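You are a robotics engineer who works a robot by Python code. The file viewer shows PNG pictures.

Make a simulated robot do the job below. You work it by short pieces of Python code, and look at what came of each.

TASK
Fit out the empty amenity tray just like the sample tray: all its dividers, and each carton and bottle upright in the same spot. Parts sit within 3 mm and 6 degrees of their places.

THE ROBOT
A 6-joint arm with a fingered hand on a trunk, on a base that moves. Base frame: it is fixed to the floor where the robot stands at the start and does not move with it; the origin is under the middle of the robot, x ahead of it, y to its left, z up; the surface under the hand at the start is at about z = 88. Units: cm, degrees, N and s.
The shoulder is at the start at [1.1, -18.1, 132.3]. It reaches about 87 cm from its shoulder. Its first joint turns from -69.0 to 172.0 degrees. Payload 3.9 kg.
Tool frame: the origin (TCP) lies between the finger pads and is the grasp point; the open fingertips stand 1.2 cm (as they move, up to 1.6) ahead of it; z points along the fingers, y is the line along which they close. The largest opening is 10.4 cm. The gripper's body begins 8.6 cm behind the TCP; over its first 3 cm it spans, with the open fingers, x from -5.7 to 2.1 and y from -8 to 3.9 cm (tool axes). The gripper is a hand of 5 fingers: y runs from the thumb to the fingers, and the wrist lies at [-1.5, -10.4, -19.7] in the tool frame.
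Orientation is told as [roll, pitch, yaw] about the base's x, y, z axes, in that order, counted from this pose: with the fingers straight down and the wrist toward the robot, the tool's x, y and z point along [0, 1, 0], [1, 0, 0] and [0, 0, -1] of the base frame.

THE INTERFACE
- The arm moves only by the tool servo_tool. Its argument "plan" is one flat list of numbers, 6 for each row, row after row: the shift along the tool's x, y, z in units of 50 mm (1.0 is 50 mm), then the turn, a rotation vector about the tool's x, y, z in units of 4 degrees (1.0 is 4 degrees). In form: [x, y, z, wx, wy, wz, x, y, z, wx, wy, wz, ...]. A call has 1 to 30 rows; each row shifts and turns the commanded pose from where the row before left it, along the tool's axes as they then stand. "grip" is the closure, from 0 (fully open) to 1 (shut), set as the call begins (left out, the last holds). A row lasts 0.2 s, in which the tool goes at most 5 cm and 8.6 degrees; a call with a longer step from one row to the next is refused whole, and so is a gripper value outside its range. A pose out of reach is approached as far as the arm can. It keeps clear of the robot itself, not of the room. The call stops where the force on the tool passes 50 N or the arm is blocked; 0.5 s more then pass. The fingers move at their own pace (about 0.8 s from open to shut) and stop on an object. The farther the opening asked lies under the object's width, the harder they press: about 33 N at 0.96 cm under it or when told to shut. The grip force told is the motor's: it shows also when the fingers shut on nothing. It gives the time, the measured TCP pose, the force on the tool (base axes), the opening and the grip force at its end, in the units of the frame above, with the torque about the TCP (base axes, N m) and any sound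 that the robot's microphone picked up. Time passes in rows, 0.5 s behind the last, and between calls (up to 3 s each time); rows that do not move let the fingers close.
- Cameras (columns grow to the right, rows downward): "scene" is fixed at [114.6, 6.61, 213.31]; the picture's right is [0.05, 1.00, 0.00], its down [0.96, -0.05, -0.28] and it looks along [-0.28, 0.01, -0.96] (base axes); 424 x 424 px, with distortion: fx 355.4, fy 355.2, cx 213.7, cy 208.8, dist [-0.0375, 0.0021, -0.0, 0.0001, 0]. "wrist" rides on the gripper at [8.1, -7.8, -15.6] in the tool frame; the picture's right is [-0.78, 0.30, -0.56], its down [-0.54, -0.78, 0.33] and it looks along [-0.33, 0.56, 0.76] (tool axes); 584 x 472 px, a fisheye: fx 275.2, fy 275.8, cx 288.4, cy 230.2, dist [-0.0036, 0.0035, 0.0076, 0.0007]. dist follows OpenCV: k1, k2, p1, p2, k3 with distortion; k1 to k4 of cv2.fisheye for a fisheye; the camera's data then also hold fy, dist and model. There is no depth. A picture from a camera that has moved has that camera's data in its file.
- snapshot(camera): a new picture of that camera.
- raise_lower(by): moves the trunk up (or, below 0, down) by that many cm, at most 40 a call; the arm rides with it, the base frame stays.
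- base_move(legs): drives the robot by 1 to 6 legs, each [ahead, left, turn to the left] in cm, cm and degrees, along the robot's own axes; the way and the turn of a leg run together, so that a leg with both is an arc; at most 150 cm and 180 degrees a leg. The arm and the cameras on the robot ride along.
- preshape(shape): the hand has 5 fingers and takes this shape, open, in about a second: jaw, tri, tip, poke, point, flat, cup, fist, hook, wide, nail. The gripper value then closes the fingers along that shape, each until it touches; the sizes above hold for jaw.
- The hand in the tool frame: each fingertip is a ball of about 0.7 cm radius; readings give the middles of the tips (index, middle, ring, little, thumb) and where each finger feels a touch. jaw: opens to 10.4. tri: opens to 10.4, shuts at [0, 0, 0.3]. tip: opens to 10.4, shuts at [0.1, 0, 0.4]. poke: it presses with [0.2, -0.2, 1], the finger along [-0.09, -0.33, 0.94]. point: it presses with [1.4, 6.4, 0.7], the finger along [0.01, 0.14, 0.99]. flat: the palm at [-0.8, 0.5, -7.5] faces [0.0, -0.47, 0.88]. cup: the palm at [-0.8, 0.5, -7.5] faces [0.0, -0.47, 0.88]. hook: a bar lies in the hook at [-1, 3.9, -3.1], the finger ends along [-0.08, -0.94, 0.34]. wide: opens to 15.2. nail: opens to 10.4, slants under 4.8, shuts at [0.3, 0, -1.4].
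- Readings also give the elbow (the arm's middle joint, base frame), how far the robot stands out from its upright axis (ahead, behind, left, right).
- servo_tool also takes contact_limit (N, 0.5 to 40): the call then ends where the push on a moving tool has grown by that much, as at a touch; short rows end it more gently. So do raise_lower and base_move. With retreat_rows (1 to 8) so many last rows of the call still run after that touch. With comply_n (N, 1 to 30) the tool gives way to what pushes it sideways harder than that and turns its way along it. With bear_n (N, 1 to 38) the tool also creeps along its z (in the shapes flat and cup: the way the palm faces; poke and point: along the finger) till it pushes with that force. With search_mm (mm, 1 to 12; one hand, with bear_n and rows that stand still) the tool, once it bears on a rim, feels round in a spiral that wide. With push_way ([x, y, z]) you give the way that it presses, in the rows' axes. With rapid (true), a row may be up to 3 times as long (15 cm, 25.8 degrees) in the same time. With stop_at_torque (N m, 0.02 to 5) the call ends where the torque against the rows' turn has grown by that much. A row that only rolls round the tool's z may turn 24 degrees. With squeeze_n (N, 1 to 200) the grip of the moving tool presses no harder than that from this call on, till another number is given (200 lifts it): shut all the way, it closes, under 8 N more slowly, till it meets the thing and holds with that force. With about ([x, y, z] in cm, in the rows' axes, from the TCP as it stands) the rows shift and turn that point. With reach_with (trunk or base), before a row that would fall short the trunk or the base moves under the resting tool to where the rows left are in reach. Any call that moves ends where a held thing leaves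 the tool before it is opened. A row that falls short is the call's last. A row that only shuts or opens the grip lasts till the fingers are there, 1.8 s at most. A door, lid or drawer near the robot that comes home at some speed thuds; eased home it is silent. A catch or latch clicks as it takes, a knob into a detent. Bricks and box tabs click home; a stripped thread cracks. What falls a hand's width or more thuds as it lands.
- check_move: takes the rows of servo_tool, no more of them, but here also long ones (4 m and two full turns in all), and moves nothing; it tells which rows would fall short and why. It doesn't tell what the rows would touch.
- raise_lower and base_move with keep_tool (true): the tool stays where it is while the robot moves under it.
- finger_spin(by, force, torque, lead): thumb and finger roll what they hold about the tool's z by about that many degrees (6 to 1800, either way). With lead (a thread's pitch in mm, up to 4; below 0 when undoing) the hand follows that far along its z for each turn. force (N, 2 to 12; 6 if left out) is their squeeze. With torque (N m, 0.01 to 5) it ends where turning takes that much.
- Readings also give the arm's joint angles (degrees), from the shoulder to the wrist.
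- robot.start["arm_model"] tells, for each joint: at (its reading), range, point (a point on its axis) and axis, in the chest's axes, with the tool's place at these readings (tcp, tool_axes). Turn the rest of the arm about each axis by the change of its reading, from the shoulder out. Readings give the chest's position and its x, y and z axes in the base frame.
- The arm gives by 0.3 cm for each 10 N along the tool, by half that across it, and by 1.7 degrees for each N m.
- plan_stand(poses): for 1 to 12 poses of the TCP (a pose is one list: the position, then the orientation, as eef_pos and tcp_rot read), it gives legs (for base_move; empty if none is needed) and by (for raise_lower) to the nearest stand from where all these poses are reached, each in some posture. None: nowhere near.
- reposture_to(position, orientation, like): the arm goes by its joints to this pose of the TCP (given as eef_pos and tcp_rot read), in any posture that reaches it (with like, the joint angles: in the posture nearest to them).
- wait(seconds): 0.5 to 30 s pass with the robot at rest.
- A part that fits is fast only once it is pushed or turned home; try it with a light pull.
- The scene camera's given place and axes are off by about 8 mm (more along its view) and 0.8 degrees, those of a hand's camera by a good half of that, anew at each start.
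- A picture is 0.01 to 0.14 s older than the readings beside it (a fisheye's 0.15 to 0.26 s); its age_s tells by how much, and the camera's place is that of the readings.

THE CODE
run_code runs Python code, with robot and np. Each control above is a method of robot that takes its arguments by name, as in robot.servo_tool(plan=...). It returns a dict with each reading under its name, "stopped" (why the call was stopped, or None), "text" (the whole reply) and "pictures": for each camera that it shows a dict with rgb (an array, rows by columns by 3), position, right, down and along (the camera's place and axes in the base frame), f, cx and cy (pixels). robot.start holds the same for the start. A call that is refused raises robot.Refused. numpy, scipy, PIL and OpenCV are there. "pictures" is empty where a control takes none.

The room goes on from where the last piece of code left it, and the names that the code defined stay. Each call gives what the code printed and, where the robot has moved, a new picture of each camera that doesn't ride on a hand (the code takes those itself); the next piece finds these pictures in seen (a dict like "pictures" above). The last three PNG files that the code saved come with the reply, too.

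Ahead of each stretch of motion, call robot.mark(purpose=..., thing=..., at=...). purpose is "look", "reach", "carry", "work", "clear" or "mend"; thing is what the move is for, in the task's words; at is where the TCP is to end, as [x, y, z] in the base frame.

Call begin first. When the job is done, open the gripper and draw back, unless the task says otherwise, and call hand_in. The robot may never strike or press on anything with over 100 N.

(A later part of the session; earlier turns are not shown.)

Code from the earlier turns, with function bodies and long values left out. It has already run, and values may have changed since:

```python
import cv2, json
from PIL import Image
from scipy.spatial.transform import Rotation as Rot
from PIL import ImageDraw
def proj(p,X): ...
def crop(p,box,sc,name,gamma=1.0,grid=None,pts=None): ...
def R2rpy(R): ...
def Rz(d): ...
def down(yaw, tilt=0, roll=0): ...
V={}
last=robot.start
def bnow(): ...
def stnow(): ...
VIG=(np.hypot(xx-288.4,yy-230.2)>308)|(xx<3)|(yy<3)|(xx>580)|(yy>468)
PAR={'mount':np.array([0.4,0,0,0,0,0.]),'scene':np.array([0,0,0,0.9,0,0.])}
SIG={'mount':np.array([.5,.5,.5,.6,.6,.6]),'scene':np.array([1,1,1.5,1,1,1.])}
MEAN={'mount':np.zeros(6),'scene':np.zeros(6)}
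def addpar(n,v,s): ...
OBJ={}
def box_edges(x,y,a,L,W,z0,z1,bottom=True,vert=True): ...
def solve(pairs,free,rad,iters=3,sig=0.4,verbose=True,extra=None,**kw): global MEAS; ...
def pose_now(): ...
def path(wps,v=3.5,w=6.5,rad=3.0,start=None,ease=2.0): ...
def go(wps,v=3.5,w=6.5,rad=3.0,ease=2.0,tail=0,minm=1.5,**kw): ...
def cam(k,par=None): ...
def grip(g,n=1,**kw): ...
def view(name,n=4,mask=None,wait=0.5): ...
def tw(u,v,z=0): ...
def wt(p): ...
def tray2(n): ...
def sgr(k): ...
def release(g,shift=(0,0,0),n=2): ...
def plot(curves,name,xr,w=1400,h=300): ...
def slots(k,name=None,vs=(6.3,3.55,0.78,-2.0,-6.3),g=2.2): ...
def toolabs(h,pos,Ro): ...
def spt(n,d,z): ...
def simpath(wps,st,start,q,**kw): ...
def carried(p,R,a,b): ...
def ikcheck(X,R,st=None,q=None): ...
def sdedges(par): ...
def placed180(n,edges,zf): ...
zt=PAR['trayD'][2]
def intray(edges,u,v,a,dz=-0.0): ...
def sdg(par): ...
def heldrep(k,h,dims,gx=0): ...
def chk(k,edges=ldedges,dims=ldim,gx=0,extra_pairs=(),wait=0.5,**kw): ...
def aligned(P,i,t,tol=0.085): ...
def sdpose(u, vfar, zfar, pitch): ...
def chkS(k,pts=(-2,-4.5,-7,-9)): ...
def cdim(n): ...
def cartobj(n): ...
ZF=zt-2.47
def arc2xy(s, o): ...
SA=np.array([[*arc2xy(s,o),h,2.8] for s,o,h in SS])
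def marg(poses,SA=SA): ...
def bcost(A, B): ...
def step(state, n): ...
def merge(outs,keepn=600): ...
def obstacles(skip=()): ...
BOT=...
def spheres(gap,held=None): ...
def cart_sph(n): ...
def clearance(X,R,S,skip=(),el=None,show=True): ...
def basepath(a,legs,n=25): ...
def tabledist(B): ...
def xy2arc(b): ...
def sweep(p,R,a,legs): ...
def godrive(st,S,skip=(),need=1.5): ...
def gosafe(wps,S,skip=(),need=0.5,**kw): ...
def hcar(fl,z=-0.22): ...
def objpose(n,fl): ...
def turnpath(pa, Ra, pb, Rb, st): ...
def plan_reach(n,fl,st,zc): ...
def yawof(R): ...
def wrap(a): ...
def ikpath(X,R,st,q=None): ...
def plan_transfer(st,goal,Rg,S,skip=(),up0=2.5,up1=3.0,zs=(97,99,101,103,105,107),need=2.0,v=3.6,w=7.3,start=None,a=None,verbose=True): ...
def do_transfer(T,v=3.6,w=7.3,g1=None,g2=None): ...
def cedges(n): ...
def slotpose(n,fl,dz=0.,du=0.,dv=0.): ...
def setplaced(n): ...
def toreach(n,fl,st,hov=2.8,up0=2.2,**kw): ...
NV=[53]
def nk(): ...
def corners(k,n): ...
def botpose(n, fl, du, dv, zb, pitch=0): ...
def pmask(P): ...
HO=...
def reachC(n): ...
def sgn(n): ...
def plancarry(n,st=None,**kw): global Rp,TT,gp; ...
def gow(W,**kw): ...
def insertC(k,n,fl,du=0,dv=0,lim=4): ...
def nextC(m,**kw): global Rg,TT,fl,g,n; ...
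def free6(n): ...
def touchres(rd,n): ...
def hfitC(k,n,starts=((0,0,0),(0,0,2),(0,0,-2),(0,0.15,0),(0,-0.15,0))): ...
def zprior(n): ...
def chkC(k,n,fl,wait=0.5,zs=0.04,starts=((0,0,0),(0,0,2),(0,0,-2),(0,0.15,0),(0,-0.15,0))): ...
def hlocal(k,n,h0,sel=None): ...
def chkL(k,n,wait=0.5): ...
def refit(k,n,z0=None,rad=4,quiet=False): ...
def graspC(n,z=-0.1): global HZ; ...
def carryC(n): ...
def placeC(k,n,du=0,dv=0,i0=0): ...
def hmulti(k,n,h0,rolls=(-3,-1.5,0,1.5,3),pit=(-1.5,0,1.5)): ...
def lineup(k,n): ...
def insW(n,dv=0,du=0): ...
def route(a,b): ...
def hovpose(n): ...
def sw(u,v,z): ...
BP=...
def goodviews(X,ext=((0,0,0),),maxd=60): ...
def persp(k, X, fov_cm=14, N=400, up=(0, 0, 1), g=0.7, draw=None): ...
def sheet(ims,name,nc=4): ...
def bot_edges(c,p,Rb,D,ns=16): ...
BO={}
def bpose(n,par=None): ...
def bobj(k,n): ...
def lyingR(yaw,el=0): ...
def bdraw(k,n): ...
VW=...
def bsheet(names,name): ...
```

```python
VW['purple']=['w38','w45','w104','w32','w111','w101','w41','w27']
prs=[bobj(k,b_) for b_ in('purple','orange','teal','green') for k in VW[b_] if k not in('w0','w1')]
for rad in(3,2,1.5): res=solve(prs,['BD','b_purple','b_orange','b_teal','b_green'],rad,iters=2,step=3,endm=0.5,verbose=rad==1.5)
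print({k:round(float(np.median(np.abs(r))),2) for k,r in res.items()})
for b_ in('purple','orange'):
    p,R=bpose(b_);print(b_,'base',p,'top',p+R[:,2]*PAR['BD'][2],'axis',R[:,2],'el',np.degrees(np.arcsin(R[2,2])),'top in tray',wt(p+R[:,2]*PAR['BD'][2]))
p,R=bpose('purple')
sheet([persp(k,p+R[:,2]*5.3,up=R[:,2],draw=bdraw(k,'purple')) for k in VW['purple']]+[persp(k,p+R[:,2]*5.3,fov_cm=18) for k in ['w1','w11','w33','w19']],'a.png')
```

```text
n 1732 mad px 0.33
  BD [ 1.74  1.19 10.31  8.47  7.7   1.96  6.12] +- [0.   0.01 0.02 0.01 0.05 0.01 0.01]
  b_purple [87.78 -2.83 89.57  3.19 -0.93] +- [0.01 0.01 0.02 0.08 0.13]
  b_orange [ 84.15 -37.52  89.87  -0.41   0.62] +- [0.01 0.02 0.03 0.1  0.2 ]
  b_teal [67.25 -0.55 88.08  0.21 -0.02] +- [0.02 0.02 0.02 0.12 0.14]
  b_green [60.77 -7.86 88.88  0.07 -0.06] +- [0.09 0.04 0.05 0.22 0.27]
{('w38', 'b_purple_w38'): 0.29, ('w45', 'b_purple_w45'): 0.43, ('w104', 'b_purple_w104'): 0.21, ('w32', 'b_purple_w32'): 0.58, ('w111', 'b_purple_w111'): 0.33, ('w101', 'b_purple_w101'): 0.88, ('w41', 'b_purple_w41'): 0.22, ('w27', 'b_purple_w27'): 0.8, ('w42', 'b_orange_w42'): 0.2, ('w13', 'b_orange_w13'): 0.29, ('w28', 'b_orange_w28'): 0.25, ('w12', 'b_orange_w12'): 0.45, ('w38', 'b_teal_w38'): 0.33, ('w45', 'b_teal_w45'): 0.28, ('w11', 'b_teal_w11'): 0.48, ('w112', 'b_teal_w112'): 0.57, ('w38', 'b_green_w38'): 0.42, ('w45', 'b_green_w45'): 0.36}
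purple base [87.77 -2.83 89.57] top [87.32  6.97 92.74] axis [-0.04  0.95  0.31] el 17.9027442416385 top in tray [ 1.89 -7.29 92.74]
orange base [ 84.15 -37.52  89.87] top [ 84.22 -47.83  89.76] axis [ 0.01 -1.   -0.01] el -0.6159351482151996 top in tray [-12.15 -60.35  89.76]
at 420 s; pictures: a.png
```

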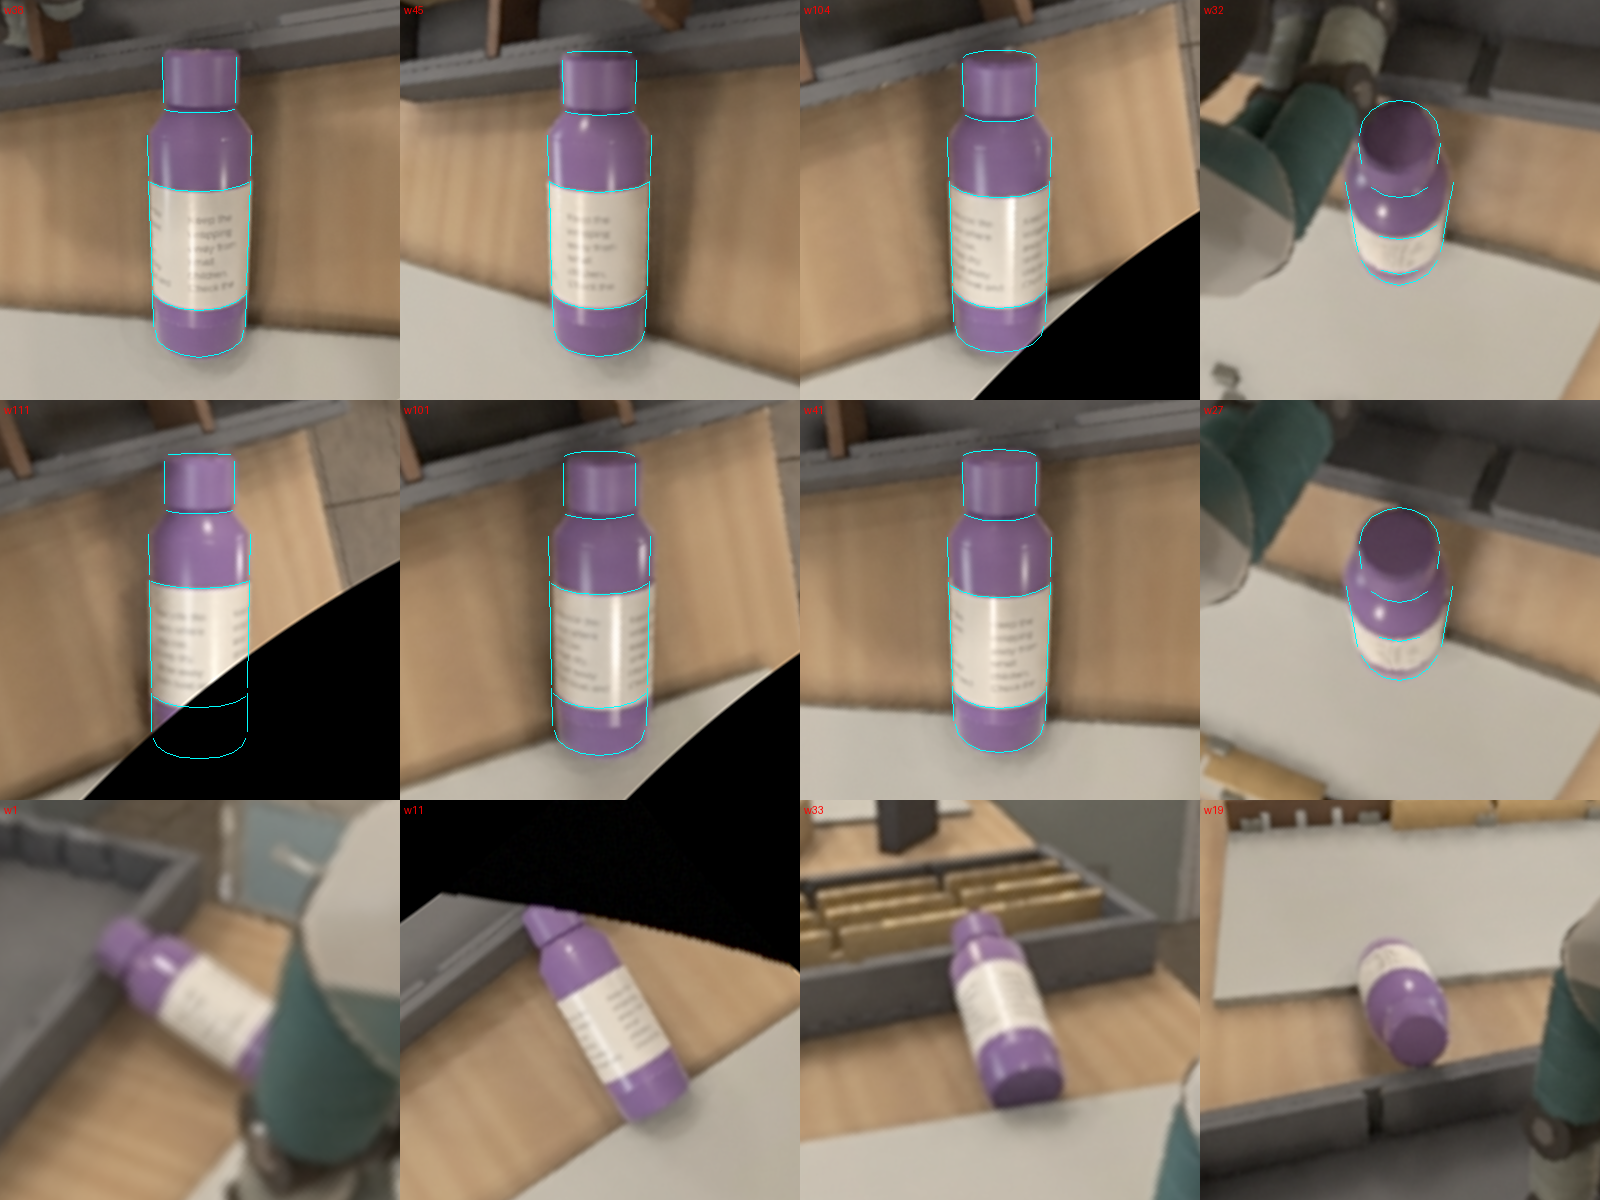

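```python
BN=['teal','cream','orange','pink','purple','green'];U0=[9.7,6.05,1.82,-1.82,-6.05,-9.7]
def sobj(k,i):
    key='sb%d_%s'%(i,k)
    def f(par):
        x,y,a=par['samp'];u,v=par['sb'].reshape(6,2)[i];p=Rz(a)@[u,v,0]+[x,y,par['sz'][0]];c=cam(k,par)['position'];D=par['BD']
        E,N=bot_edges(c,p,np.eye(3),D);ns=16
        for j in range(8,8+ns):
            d=c-E[j][0];d/=np.linalg.norm(d);N[j]=[d,d]
        idx=[4,5]+list(range(8,8+ns));return E[idx],N[idx]
    OBJ[key]=f;return (k,key)
addpar('sb',np.c_[U0,[-4.16]*6].ravel(),0.4);addpar('sz',[ZF],0.2)
SV=['w1','w2','w3','w47','w96','w38']
print(SIG['samp'],[SIG['v_'+k] for k in SV])
for k in SV: SIG['v_'+k][:]=[.3,.3,.2,.2,.2,.4]
sv0={k:PAR['v_'+k].copy() for k in SV}
def sampobj(par):
    x,y,a=par['samp'];L,W,z=par['trayD'];return box_edges(x,y,a,L,W,par['zt'][0],z,bottom=True)
OBJ['samp2']=sampobj
for k in SV: solve([(k,'samp2')],['v_'+k],2,step=3,verbose=2)
for rad in(3,1.5): res=solve([sobj(k,i) for k in SV for i in range(6)],['sb','sz'],rad,step=3,endm=0.3,verbose=rad<2)
print(PAR['sb'].reshape(6,2).round(2))
def sdraw(k):
    o=[]
    for i in range(6): o+=list(OBJ[sobj(k,i)[1]](PAR)[0])
    return o+list(sampobj(PAR)[0][:4])
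sheet([persp(k,sw(0,-3,96),fov_cm=28,N=540,draw=sdraw(k),up=(0,0,1) if k!='w3' else (0,1,0)) for k in SV],'a.png',3)
```

```text
[1. 1. 2.] [array([0.2, 0.2, 0.2, 0.3, 0.3, 0.3]), array([0.15, 0.5 , 0.05, 0.1 , 0.1 , 0.2 ]), array([0.15, 0.5 , 0.05, 0.1 , 0.1 , 0.2 ]), array([0.05, 0.05, 0.05, 0.08, 0.08, 0.08]), array([0.05, 0.05, 0.05, 0.08, 0.08, 0.08]), array([0.15, 0.15, 0.1 , 0.1 , 0.1 , 0.3 ])]
n 131 mad px 0.28
  v_w1 [ 0.1  -0.15 -0.16 -0.14 -0.09 -0.18] +- [0.12 0.08 0.12 0.13 0.18 0.15]
n 192 mad px 0.25
  v_w2 [ 0.12 -0.08 -0.01 -0.1  -0.01 -0.14] +- [0.07 0.05 0.07 0.15 0.18 0.1 ]
n 140 mad px 0.19
  v_w3 [ 0.18  0.06 -0.02 -0.05 -0.01 -0.09] +- [0.07 0.07 0.05 0.17 0.18 0.1 ]
n 145 mad px 0.26
  v_w47 [ 0.17  0.04  0.12 -0.02 -0.11  0.  ] +- [0.11 0.08 0.11 0.12 0.15 0.15]
n 126 mad px 0.16
  v_w96 [ 0.11  0.11  0.13  0.07 -0.09  0.11] +- [0.09 0.09 0.09 0.12 0.15 0.15]
n 161 mad px 0.25
  v_w38 [ 0.13  0.01  0.14  0.13 -0.41  0.08] +- [0.13 0.12 0.1  0.12 0.15 0.19]
n 985 mad px 0.35
  sb [ 9.68 -4.17  6.06 -4.08  1.83 -4.07 -1.84 -4.05 -6.08 -4.   -9.57 -4.05] +- [0.02 0.02 0.02 0.01 0.02 0.02 0.02 0.02 0.02 0.02 0.02 0.02]
  sz [89.1] +- [0.01]
[[ 9.68 -4.17]
 [ 6.06 -4.08]
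 [ 1.83 -4.07]
 [-1.84 -4.05]
 [-6.08 -4.  ]
 [-9.57 -4.05]]
at 420 s; pictures: a.png
```

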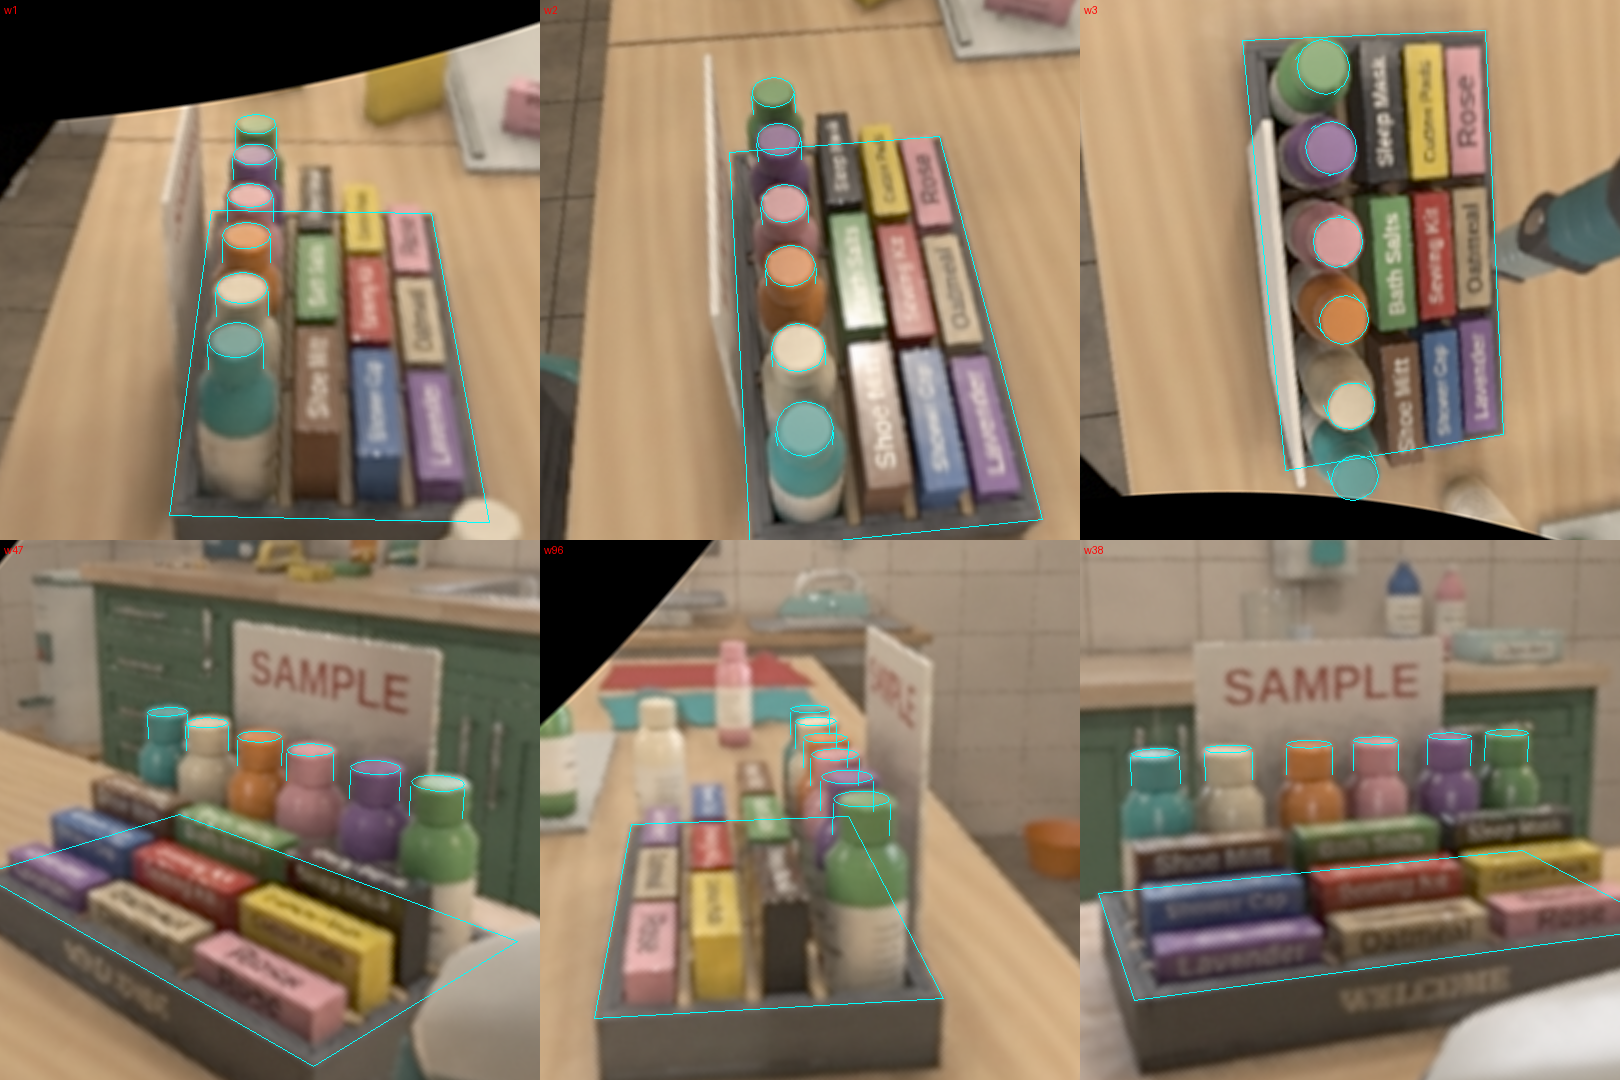

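```python
def unwrap(ks,p,R,W=1440,Hh=130,phi0=-180,thr=0.2,ret=False):
    D=PAR['BD'];ph=np.radians(phi0+np.arange(W)*360/W);zz=np.linspace(D[6],D[5],Hh);Ph,Z=np.meshgrid(ph,zz)
    nr=np.cos(Ph)[...,None]*R[:,0]+np.sin(Ph)[...,None]*R[:,1];X=p+D[0]*nr+Z[...,None]*R[:,2];acc=np.zeros((Hh,W));wt_=np.zeros((Hh,W))
    for k in ks:
        c=cam(k);d=c['position']-X;dist=np.linalg.norm(d,axis=-1);cs=(nr*d).sum(-1)/dist
        uv=proj(c,X.reshape(-1,3)).astype(np.float32).reshape(Hh,W,2);im=cv2.remap(V[k]['rgb'].astype(np.float32).mean(2),uv[...,0],uv[...,1],cv2.INTER_CUBIC)
        m=cv2.remap(V[k]['mask'].astype(np.float32),uv[...,0],uv[...,1],cv2.INTER_LINEAR,borderValue=1)
        bg=np.percentile(im[12:-12],80,axis=0)+1;w=np.clip(cs-thr,0,None)**3/dist**4*(m<0.1);acc+=w*im/bg;wt_+=w
    o=np.where(wt_>0,acc/np.maximum(wt_,1e-30),0.6)
    if ret: return o
    I=Image.fromarray(np.clip((o-0.6)/0.45*255,0,255).astype(np.uint8)).convert('RGB');Dr=ImageDraw.Draw(I)
    for a in range(phi0,phi0+360,20): x=(a-phi0)*W/360;Dr.line([(x,0),(x,6)],fill='red');Dr.text((x+2,0),str(a),fill='red')
    return I
ims=[]
for b_,ks in [('orange',['w42','w13','w1']),('purple',['w38','w45','w104','w111']),('teal',['w38','w45','w11','w1','w0']),('green',['w38','w45','w0','w1']),('cream',['w47','w0','w1','w11','w2']),('pink',['w0','w1']),('pink',['w96','w95','w97'])]:
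    I=unwrap(ks,*bpose(b_));ImageDraw.Draw(I).text((4,115),b_,fill='blue');ims.append(I)
for i,ks in((0,['w1','w2']),(5,['w96','w95','w97'])):
    ims.append(unwrap(ks,sw(*PAR['sb'].reshape(6,2)[i],ZF),Rz(PAR['samp'][2]+90)))
sheet(ims,'a.png',1)
```

```text
at 420 s; pictures: a.png
```

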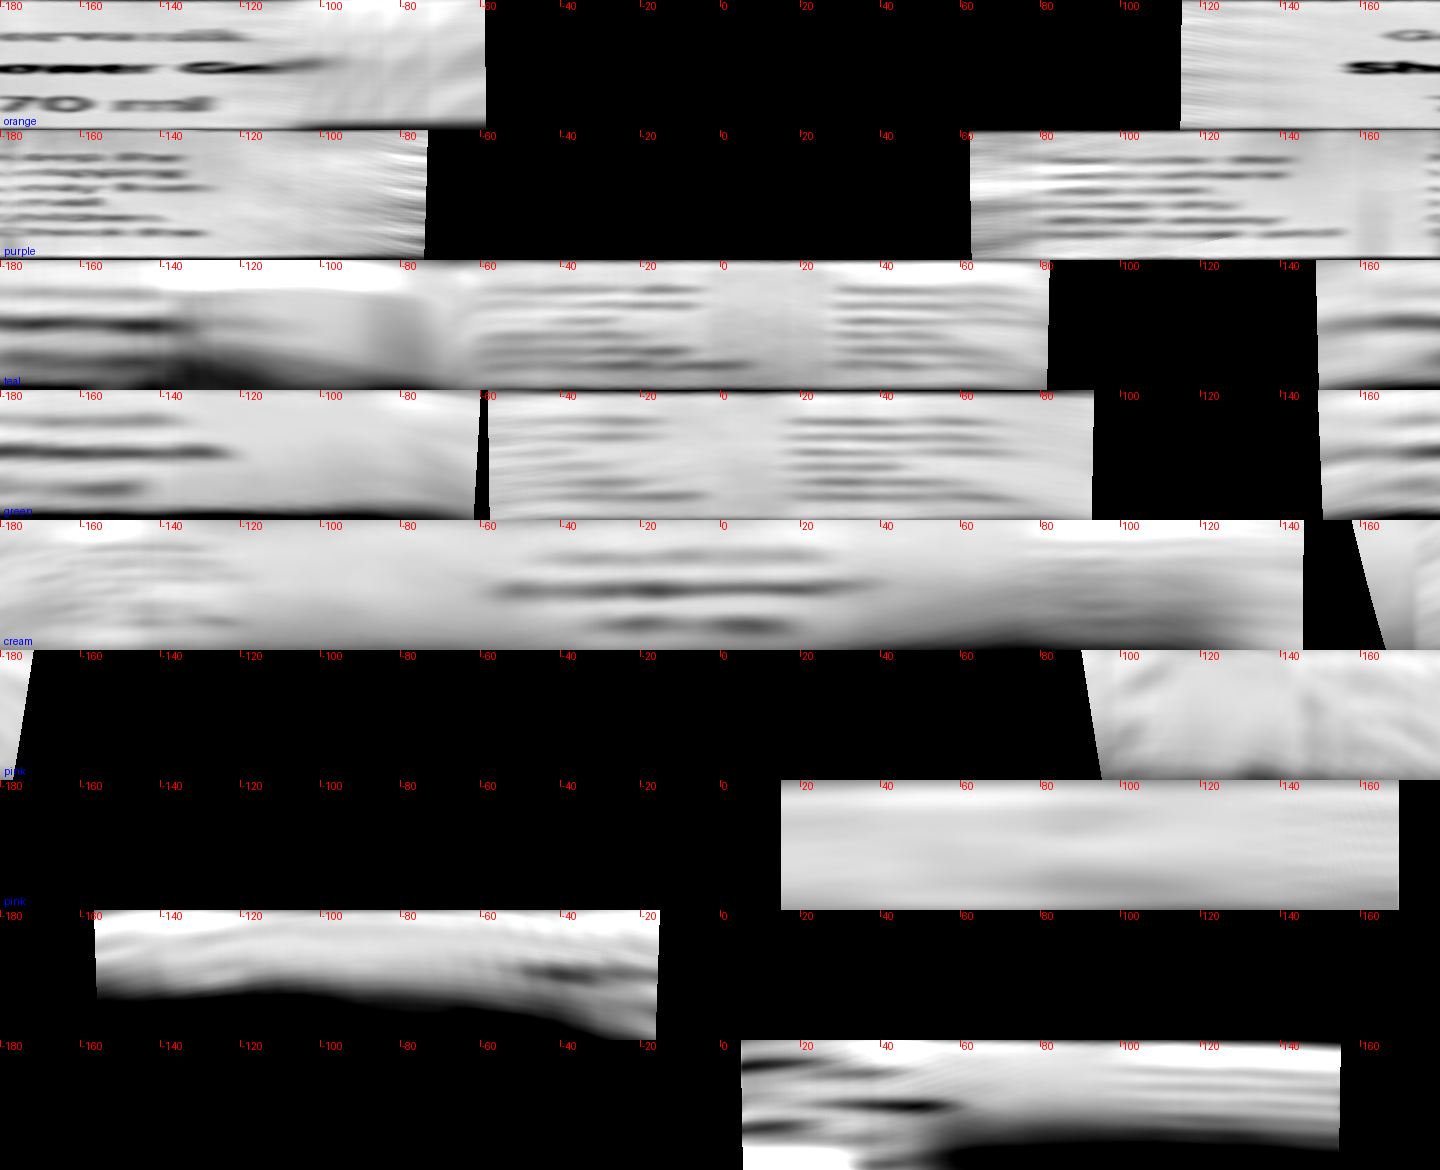

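```python
BU=dict(zip(BN,[9.68,6.06,1.83,-1.83,-6.06,-9.68]));BV=-4.16
FR={'orange':206.5,'purple':-10,'green':190,'teal':202,'cream':-7,'pink':-40}
def bframe(n): p,R=bpose(n);return p,R@Rz(FR[n])
def bslot(n,dz=0,du=0,dv=0,da=0): return tw(BU[n]+du,BV+dv,0)+[0,0,ZF+dz],Rz(PAR['tray'][2]+90+da)
def btool(p,Rb,zg,psi,t,off=(0,0.1,0.37)):
    Rt=Rb@down(psi,t);return p+Rb[:,2]*zg-Rt@np.array(off),Rt
def up(P,dz): return (P[0]+[0,0,dz],P[1])
def back(P,d): return (P[0]-P[1][:,2]*d,P[1])
def topst(m,nn=5):
    return [(np.round(SA[i][:3]).astype(int).tolist(),int(m[i])) for i in np.argsort(-m)[:nn]]
MM={}
for name,zg,psi,ts in(('purple',6.5,100,(-30,-40,-50)),('orange',9.4,63.5,(35,40,45,50))):
    for t in ts:
        a_=btool(*bframe(name),zg,psi,t);b_=btool(*bslot(name),zg,psi,t)
        m1=marg([a_,back(a_,4),up(a_,5)]);m2=marg([b_,up(b_,4),back(b_,4)]);MM[name,t]=(m1,m2)
        print(name,t,R2rpy(a_[1]).round(0),R2rpy(b_[1]).round(0),'\n  pick',(m1>10).sum(),topst(m1,3),'\n  place',(m2>10).sum(),topst(m2,3),'\n  both',topst(np.minimum(m1,m2),3))
print(bnow())
```

```text
purple -30 [  42.   -1. -177.] [ -30.    0. -158.] 
  pick 791 [([137, -21, 178], 47), ([148, -16, 190], 47), ([142, -16, 184], 46)] 
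  place 668 [([148, -20, 202], 48), ([143, -24, 196], 46), ([138, -33, 184], 46)] 
  both [([149, -24, 190], 37), ([143, -28, 184], 37), ([138, -33, 178], 37)]
purple -40 [  32.   -1. -177.] [ -40.    0. -158.] 
  pick 780 [([142, -20, 184], 47), ([148, -16, 190], 46), ([148, -20, 190], 46)] 
  place 644 [([148, -16, 208], 48), ([154, -3, 220], 46), ([154, -7, 220], 45)] 
  both [([143, -32, 184], 38), ([139, -37, 178], 38), ([135, -41, 172], 36)]
purple -50 [  22.   -1. -177.] [ -50.    0. -158.] 
  pick 750 [([150, 44, 256], 47), ([154, -3, 208], 47), ([152, 25, 238], 47)] 
  place 629 [([148, -12, 214], 45), ([154, -3, 226], 45), ([154, -7, 220], 45)] 
  both [([153, 9, 226], 36), ([154, -3, 214], 35), ([149, -24, 196], 35)]
orange 35 [ -56.    0. -180.] [ 35.   0. 165.] 
  pick 164 [([152, -60, 220], 31), ([152, -60, 226], 30), ([151, -56, 226], 30)] 
  place 709 [([154, -7, 196], 48), ([155, -15, 190], 48), ([148, -20, 184], 46)] 
  both [([140, -49, 202], -3), ([144, -44, 202], -8), ([48, 119, 268], -99)]
orange 40 [ -51.    0. -180.] [ 40.   0. 165.] 
  pick 186 [([152, -60, 220], 34), ([151, -56, 220], 32), ([159, -59, 238], 31)] 
  place 719 [([148, -16, 184], 48), ([142, -20, 178], 46), ([155, -11, 190], 46)] 
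  both [([144, -44, 208], -1), ([48, 119, 268], -99), ([48, 119, 274], -99)]
orange 45 [ -46.    0. -180.] [ 45.   0. 165.] 
  pick 207 [([152, -60, 220], 34), ([151, -56, 220], 33), ([159, -59, 238], 32)] 
  place 733 [([149, 52, 256], 47), ([143, -24, 172], 46), ([143, -28, 172], 46)] 
  both [([137, -61, 160], -99), ([137, -61, 166], -99), ([137, -61, 172], -99)]
orange 50 [ -41.    0. -180.] [ 50.   0. 165.] 
  pick 232 [([159, -59, 232], 35), ([152, -60, 220], 33), ([151, -56, 220], 33)] 
  place 739 [([143, -24, 172], 48), ([134, -25, 166], 47), ([148, -20, 178], 47)] 
  both [([144, -40, 202], -3), ([48, 119, 268], -99), ([48, 119, 274], -99)]
[137.05 -20.02 177.8 ]
at 420 s; pictures: none, as the robot has not moved
```

```python
for name in('teal','green','cream','pink'):
    for psi in(0,180,15,-15,165,195):
        a_=btool(*bframe(name),9.45,psi,0);b_=btool(*bslot(name),9.45,psi,0)
        m1=marg([a_,up(a_,3),up(a_,6)]);m2=marg([b_,up(b_,4),up(b_,11.5)]);m3=marg([b_,up(b_,4)]);MM[name,psi]=(m1,m2,m3)
        print(name,psi,'yaws',round(yawof(a_[1])),round(yawof(b_[1])),'pick',(m1>8).sum(),topst(m1,1),'place',(m2>8).sum(),topst(m2,1),(m3>8).sum(),'both',topst(np.minimum(m1,m2),1),topst(np.minimum(m1,m3),1))
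```

```text
teal 0 yaws -158 102 pick 463 [([142, -12, 214], 40)] place 139 [([136, -53, 160], 27)] 225 both [([133, -21, 166], 3)] [([133, -21, 172], 10)]
teal 180 yaws 22 -78 pick 0 [([136, -5, 256], -3)] place 341 [([125, 83, 292], 34)] 489 both [([137, -61, 160], -99)] [([137, -61, 160], -99)]
teal 15 yaws -143 117 pick 431 [([138, 31, 250], 40)] place 185 [([140, -57, 178], 32)] 277 both [([133, -21, 172], 3)] [([133, -21, 172], 13)]
teal -15 yaws -173 87 pick 479 [([142, -20, 208], 41)] place 85 [([137, -61, 184], 24)] 155 both [([133, -21, 166], 1)] [([134, -25, 166], 8)]
teal 165 yaws 7 -93 pick 0 [([133, -13, 244], 0)] place 382 [([141, 76, 280], 35)] 570 both [([137, -61, 160], -99)] [([137, -61, 160], -99)]
teal 195 yaws 37 -63 pick 0 [([133, -13, 244], -3)] place 275 [([125, 83, 292], 33)] 404 both [([137, -61, 160], -99)] [([137, -61, 160], -99)]
green 0 yaws -170 102 pick 294 [([137, -21, 214], 40)] place 90 [([136, -49, 196], 23)] 165 both [([135, -41, 196], 11)] [([135, -41, 202], 19)]
green 180 yaws 10 -78 pick 0 [([137, -61, 160], -99)] place 245 [([126, 67, 274], 32)] 346 both [([137, -61, 160], -99)] [([137, -61, 160], -99)]
green 15 yaws -155 117 pick 267 [([137, -21, 214], 40)] place 173 [([136, -49, 196], 26)] 288 both [([135, -37, 202], 14)] [([135, -37, 202], 23)]
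green -15 yaws 175 87 pick 289 [([134, -33, 202], 39)] place 24 [([136, -49, 202], 17)] 73 both [([135, -45, 202], 10)] [([135, -45, 202], 18)]
green 165 yaws -5 -93 pick 0 [([137, -61, 160], -99)] place 360 [([126, 67, 274], 34)] 477 both [([137, -61, 160], -99)] [([137, -61, 160], -99)]
green 195 yaws 25 -63 pick 0 [([137, -61, 160], -99)] place 136 [([127, 63, 274], 28)] 217 both [([137, -61, 160], -99)] [([137, -61, 160], -99)]
cream 0 yaws -7 102 pick 0 [([137, -61, 160], -99)] place 148 [([136, -57, 178], 26)] 230 both [([137, -61, 160], -99)] [([137, -61, 160], -99)]
cream 180 yaws 173 -78 pick 91 [([132, -9, 226], 38)] place 352 [([129, 79, 286], 34)] 510 both [([131, 11, 220], -11)] [([131, 11, 220], -11)]
cream 15 yaws 8 117 pick 0 [([137, -61, 160], -99)] place 200 [([136, -57, 178], 31)] 302 both [([137, -61, 160], -99)] [([137, -61, 160], -99)]
cream -15 yaws -22 87 pick 0 [([137, -61, 160], -99)] place 78 [([140, -57, 190], 20)] 151 both [([137, -61, 160], -99)] [([137, -61, 160], -99)]
cream 165 yaws 158 -93 pick 78 [([133, -13, 226], 34)] place 424 [([125, 83, 292], 35)] 599 both [([137, -61, 160], -99)] [([137, -61, 160], -99)]
cream 195 yaws -172 -63 pick 93 [([131, 3, 232], 40)] place 263 [([125, 79, 286], 31)] 392 both [([132, -1, 208], -6)] [([131, 7, 214], -3)]
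pink 0 yaws -40 102 pick 0 [([137, -61, 160], -99)] place 124 [([136, -53, 184], 25)] 219 both [([137, -61, 160], -99)] [([137, -61, 160], -99)]
pink 180 yaws 140 -78 pick 3 [([134, -29, 256], 10)] place 327 [([126, 75, 280], 33)] 469 both [([137, -61, 160], -99)] [([137, -61, 160], -99)]
pink 15 yaws -25 117 pick 0 [([137, -61, 160], -99)] place 204 [([136, -53, 184], 29)] 303 both [([137, -61, 160], -99)] [([137, -61, 160], -99)]
pink -15 yaws -55 87 pick 0 [([137, -61, 160], -99)] place 53 [([136, -53, 190], 18)] 114 both [([137, -61, 160], -99)] [([137, -61, 160], -99)]
pink 165 yaws 125 -93 pick 0 [([137, -61, 160], -99)] place 441 [([126, 75, 280], 34)] 601 both [([137, -61, 160], -99)] [([137, -61, 160], -99)]
pink 195 yaws 155 -63 pick 9 [([134, -29, 250], 17)] place 220 [([126, 71, 280], 30)] 339 both [([137, -61, 160], -99)] [([137, -61, 160], -99)]
at 420 s; pictures: none, as the robot has not moved
```

```python
def updBOT():
    for b_ in BN:
        p,R=bpose(b_)
        if R[2,2]>0.9: BOT['b_'+b_]=(p[0],p[1],PAR['tray'][2],3.3,3.3,p[2]+10.35)
        else: c=p+R[:,2]*5.15;BOT['b_'+b_]=(c[0],c[1],np.degrees(np.arctan2(R[1,2],R[0,2])),10.4,3.5,max(p[2]+1.75,p[2]+R[2,2]*10.3+1.2))
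updBOT()
def inhand(P,p,Rb): return P[1].T@(p-P[0]),P[1].T@Rb
def bot_sph(t,Rl):
    S=[(*(t+Rl[:,2]*z),r) for z,r in((1.74,1.74),(3.3,1.74),(5,1.74),(6.8,1.74),(9.3,1.25))]
    return S+[(*(t+Rl@[1.6*np.cos(a),1.6*np.sin(a),0.12]),0.12) for a in np.arange(8)*np.pi/4]
def hand_sph(gap,held=None):
    S=spheres(gap,held);return np.r_[S,[(-4.7,y,-9.6,1.1) for y in(-3,0,3)]]
def checkpath(W,S,skip=(),st=None,start=None,v=3.5,w=7,rad=3,trim=(0,0)):
    rows,X,R=path(W,v,w,rad,start=start);Q,mg,el=ikpath(X,R,stnow() if st is None else st);a,b=trim[0],len(X)-trim[1]
    print('   rows',len(X),'margin',mg.min().round(0),'q2max',Q[:,1].max().round(0),'elbow z',el[:,2].min().round(0));return clearance(X[a:b],R[a:b],S,skip,el[a:b])
n='purple';GP=(6.5,100,-50)
G=btool(*bframe(n),*GP);Pl=btool(*bslot(n),*GP);hb=inhand(G,*bframe(n));print(G[0],Pl[0],hb[0])
p0,R0_=pose_now()
W1=[(p0+[0,0,3],R0_),(back(G,9)[0]+[-2,0,0],down(160,-12)),back(G,4.5)]
checkpath(W1,hand_sph(4.5),trim=(2,0))
checkpath([G],hand_sph(5.4),('b_purple',),start=back(G,4.5),v=1)
mid=btool(tw(-2,-9.5,0)+[0,0,92.6],bslot(n)[1]@Rot.from_euler('y',22,degrees=True).as_matrix(),*GP)
W2=[up(G,3),mid,btool(*bslot(n,dz=zt-ZF+1.3,dv=-2.0),*GP),btool(*bslot(n,dz=zt-ZF+0.8),*GP)]
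checkpath(W2,hand_sph(3.4,bot_sph(*hb)),('b_purple',),start=G,trim=(2,0))
checkpath([Pl],hand_sph(4.6),('b_purple',),start=W2[-1],v=1)
print([(p.round(1),R2rpy(R).round(0)) for p,R in W1+W2])
```

```text
[87.59  3.49 91.9 ] [79.1   8.21 95.79] [4.98 0.1  4.55]
   rows 17 margin 15.0 q2max 18.0 elbow z 104.0
   clear [(1.2, 'b_purple', 14, 1), (2.7, 'black', 0, 0), (3.2, 'green', 14, 8)]
   rows 7 margin 37.0 q2max 18.0 elbow z 104.0
   clear [(1.3, 'tray', 6, 3), (1.5, 'green', 4, 8), (2.3, 'table', 6, 1)]
   rows 15 margin 10.0 q2max 15.0 elbow z 104.0
   clear [(0.5, 'tray', 8, 22), (0.8, 'black', 12, 17), (1.9, 'green', 12, 17)]
   rows 6 margin 13.0 q2max -9.0 elbow z 105.0
   clear [(1.3, 'green', 5, 9), (1.8, 'black', 5, 9), (2.6, 'tray', 5, 0)]
[(array([76.3, 11.8, 99.2]), array([ -1.,  -1., 103.])), (array([ 85.6,   6.9, 100.2]), array([-12.,   0., 160.])), (array([87.6,  5.2, 96.1]), array([  22.,   -1., -177.])), (array([87.6,  3.5, 94.9]), array([  22.,   -1., -177.])), (array([83.6,  6.3, 98.9]), array([ -28.,   -4., -159.])), (array([79.5,  6.3, 99.6]), array([ -50.,    0., -158.])), (array([79.1,  8.2, 99.1]), array([ -50.,    0., -158.]))]
at 420 s; pictures: none, as the robot has not moved
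```

```python
robot.mark(purpose='reach',thing='purple bottle',at=[float(x) for x in G[0]])
r=go(W1,v=3.5,w=7,grip=0.46);assert not r['stopped']
k=nk();view(k,mask=HO);print(last['fingertips'])
def boverlay(k,edges,box,sc,name,g=0.7):
    c=cam(k);I=crop(V[k],box,sc,None,g,10 if sc>=4 else 20);D=ImageDraw.Draw(I)
    for A,B in edges: D.line([tuple(u) for u in (proj(c,A+np.linspace(0,1,6)[:,None]*(B-A))-box[:2])*sc],fill=(0,255,255))
    if name: I.save(name)
    return I
boverlay(k,bdraw(k,n),(110,150,400,380),4,'a.png')
```

```text
t 424.4 pos [87.64, 5.28, 96.02] rot [21.9, -1.0, -177.2] F [0.5, 0.1, -0.1] M [0.02, -0.01, 0.02] gap 5.43 gf 0.1 q [11.2, 18.3, 0.0, 105.3, 37.7, -76.2, 9.4] base [137.05, -20.02, 177.8]  
   rows 17 margin 15 off [ 0.07  0.09 -0.05] [ 0.19  0.05 -0.16]
[[0.88, 3.52, 0.39], [-0.73, 3.53, 0.35], [-2.41, -0.73, -5.51], [-3.54, -0.81, -6.24], [0.04, -3.6, 0.29]]
at 425 s; pictures: scene, a.png
```

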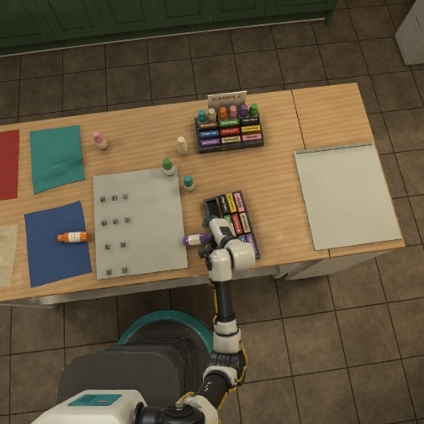

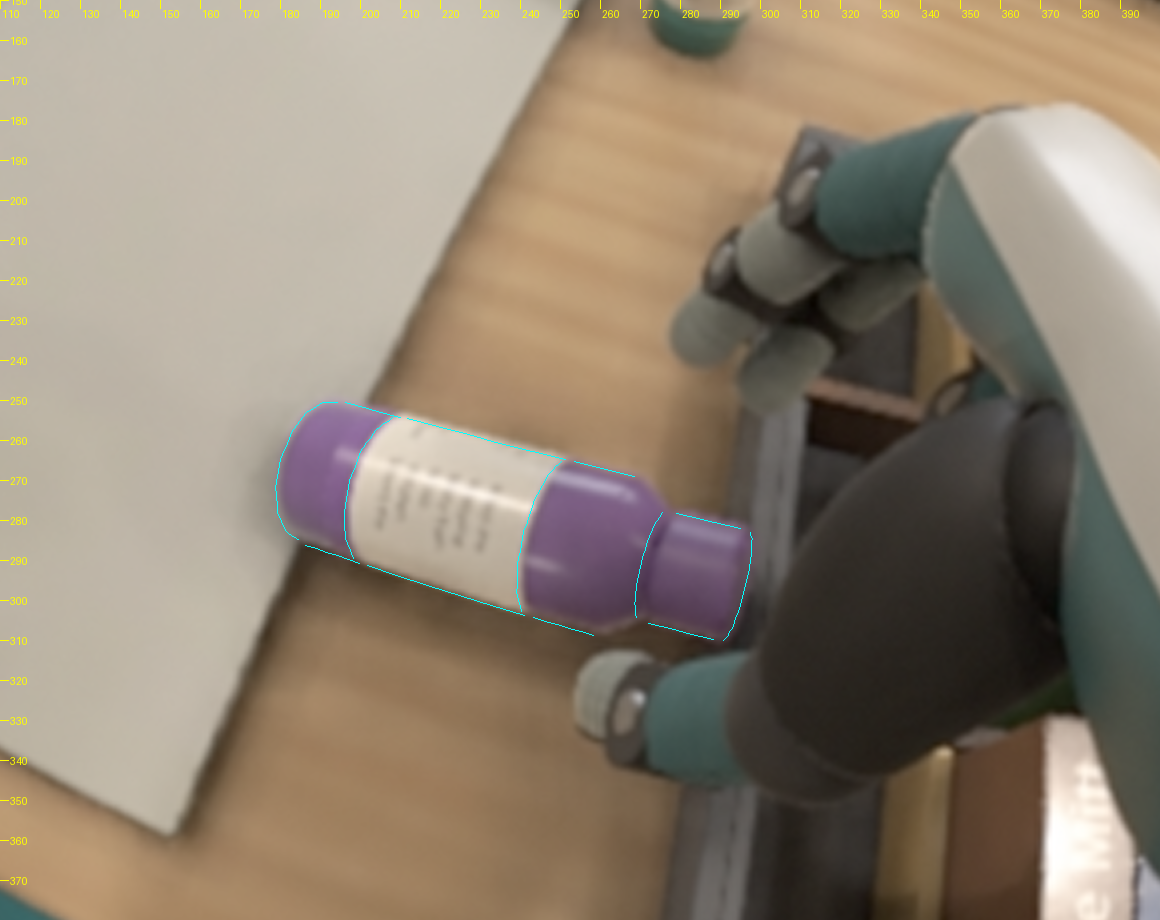

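```python
V[k]['mask']=pmask([(274,235),(284,212),(310,180),(345,175),(584,172),(584,472),(400,472),(370,345),(320,355),(268,348),(250,330),(252,314),(265,309),(296,311),(302,292),(318,265),(300,256),(285,245)])|VIG
MEAN['b_purple']=PAR['b_purple'].copy();SIG['b_purple'][:]=[.2,.2,.08,2,1]
solve([bobj(k,n)],['b_purple'],2,step=3,endm=0.5)
G=btool(*bframe(n),*GP);r=go([G],v=1.2,contact_limit=5);assert not r['stopped']
k=nk();view(k);V[k]['mask']=V['w%d'%(NV[0]-1)]['mask'];solve([bobj(k,n)],['b_purple'],2.5,step=3,endm=0.5)
c=cam(k);p,Rb=bframe(n);print('axis point in tool',c['R'].T@(p+6.5*Rb[:,2]-c['tcp']))
boverlay(k,bdraw(k,n),(150,170,400,380),4,'a.png')
```

```text
n 116 mad px 0.21
  b_purple [87.69 -2.76 89.59  3.41 -1.12] +- [0.03 0.02 0.04 0.28 0.41]
t 427.4 pos [87.63, 3.43, 91.93] rot [22.0, -0.9, -177.1] F [-0.1, -0.4, 0.9] M [0.01, 0.01, 0.02] gap 5.43 gf 0.0 q [10.0, 13.2, 0.0, 100.7, 33.9, -72.0, 5.2] base [137.05, -20.02, 177.8]  
   rows 6 margin 37 off [ 0.1  -0.13 -0.02] [-0.08 -0.13  0.15]
n 102 mad px 0.20
  b_purple [87.7  -2.77 89.62  3.52 -1.24] +- [0.02 0.03 0.04 0.28 0.55]
axis point in tool [-0.06  0.07  0.24]
at 428 s; pictures: scene, a.png
```

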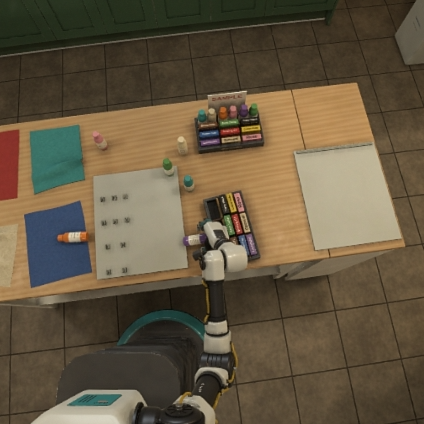

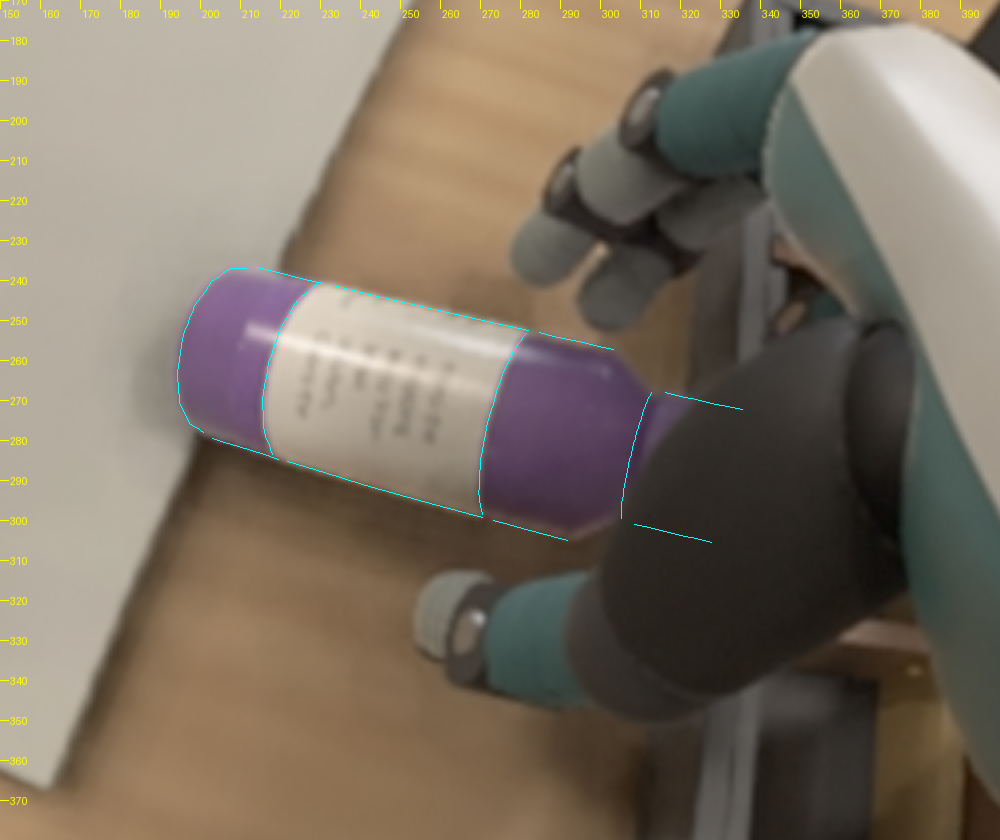

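```python
HS={}
def hbpose(par=None):
    h=(par or PAR)['hb'];Rl=HS['R']@Rot.from_rotvec(np.radians([h[3],h[4],0])).as_matrix();return h[:3]-Rl[:,2]*HS['zg'],Rl
def hbworld(k,par=None):
    c=cam(k,par);t,Rl=hbpose(par);return c['tcp']+c['R']@t,c['R']@Rl
def hbobj(k):
    key='hb_'+k;OBJ[key]=lambda par:bot_edges(cam(k,par)['position'],*hbworld(k,par),par['BD']);return (k,key)
def hbdraw(k):
    E,N=OBJ[hbobj(k)[1]](PAR);c=cam(k)['position'];return [e for e,nn in zip(E,N) if nn[0]@(c-e[0])>0]
def hbinit(k,n,zg,sig=(.15,.15,.15,4,4)):
    c=cam(k);p,Rb=bframe(n);HS.update(R=c['R'].T@Rb,zg=zg);addpar('hb',[*(c['R'].T@(p+zg*Rb[:,2]-c['tcp'])),0,0],sig)
def hbtouch(k):
    T=V[k]['rd'].get('touch') or [];pts=[np.array(t) for i,t in enumerate(T) if t is not None and i in(0,1,4)]
    def f(par):
        t,Rl=hbpose(par);r=par['BD'][1] if HS['zg']>8.5 else par['BD'][0]
        return np.array([(np.hypot(*(Rl.T@(p-t))[:2])-r)/0.08 for p in pts])
    return f
def hbfit(k,starts=((0,0),),rad=3):
    h0=PAR['hb'].copy();bs=[];pr=hbobj(k);ex=hbtouch(k)
    for a,b in starts:
        PAR['hb']=h0+[0,0,0,a,b]
        solve([pr],['hb'],rad,iters=2,step=3,endm=0.5,verbose=False,extra=ex);r=solve([pr],['hb'],1.2,iters=2,step=2,endm=0.5,verbose=False,extra=ex)[pr];m=MEAS[pr]
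        bs.append((int((np.exp(-(r/0.4)**2)*np.minimum(m[:,6],12)).sum()),PAR['hb'].copy(),len(r),np.median(np.abs(r))))
    b=max(bs,key=lambda b:b[0]);PAR['hb']=b[1];print(k,'hb',PAR['hb'].round(2),'n',b[2],'mad %.2f'%b[3],[x[0] for x in bs],'touch',ex(PAR).round(1))
hbinit(k,n,6.5)
r=grip(1.0,n=1,squeeze_n=15)
HBB=pmask([(254,308),(260,298),(272,296),(285,300),(297,298),(304,282),(318,262),(345,246),(345,175),(584,172),(584,472),(400,472),(370,345),(320,350),(268,338),(254,322)])
k=nk();view(k,mask=HBB);hbfit(k,((0,0),(3,0),(-3,0),(0,3),(0,-3)))
boverlay(k,hbdraw(k),(170,190,380,360),5,'a.png')
```

```text
t 429.8 pos [87.51, 3.45, 91.87] rot [22.0, -0.9, -177.1] F [0.1, -0.2, -0.4] M [0.02, 0.01, -0.01] gap 2.78 gf 15.2 q [10.0, 13.2, 0.0, 100.5, 33.9, -71.9, 5.1] base [137.05, -20.02, 177.8]  
   tips [[0.89, 1.98, 0.41], [-0.91, 1.9, 0.4], [-2.38, -0.67, -6.17], [-3.67, -0.74, -6.67], [-0.01, -2.3, 0.3]] ['touch: [[0.86, 1.44, 0.45], [-0.66, 1.36, 0.1], -, -, [-0.06, -1.84, 0.36]]']
w115 hb [-0.08 -0.15  0.17  1.16 -0.15] n 129 mad 0.18 [1161, 1161, 1161, 1161, 1161] touch [-1.1 -0.6 -2. ]
at 430 s; pictures: scene, a.png
```

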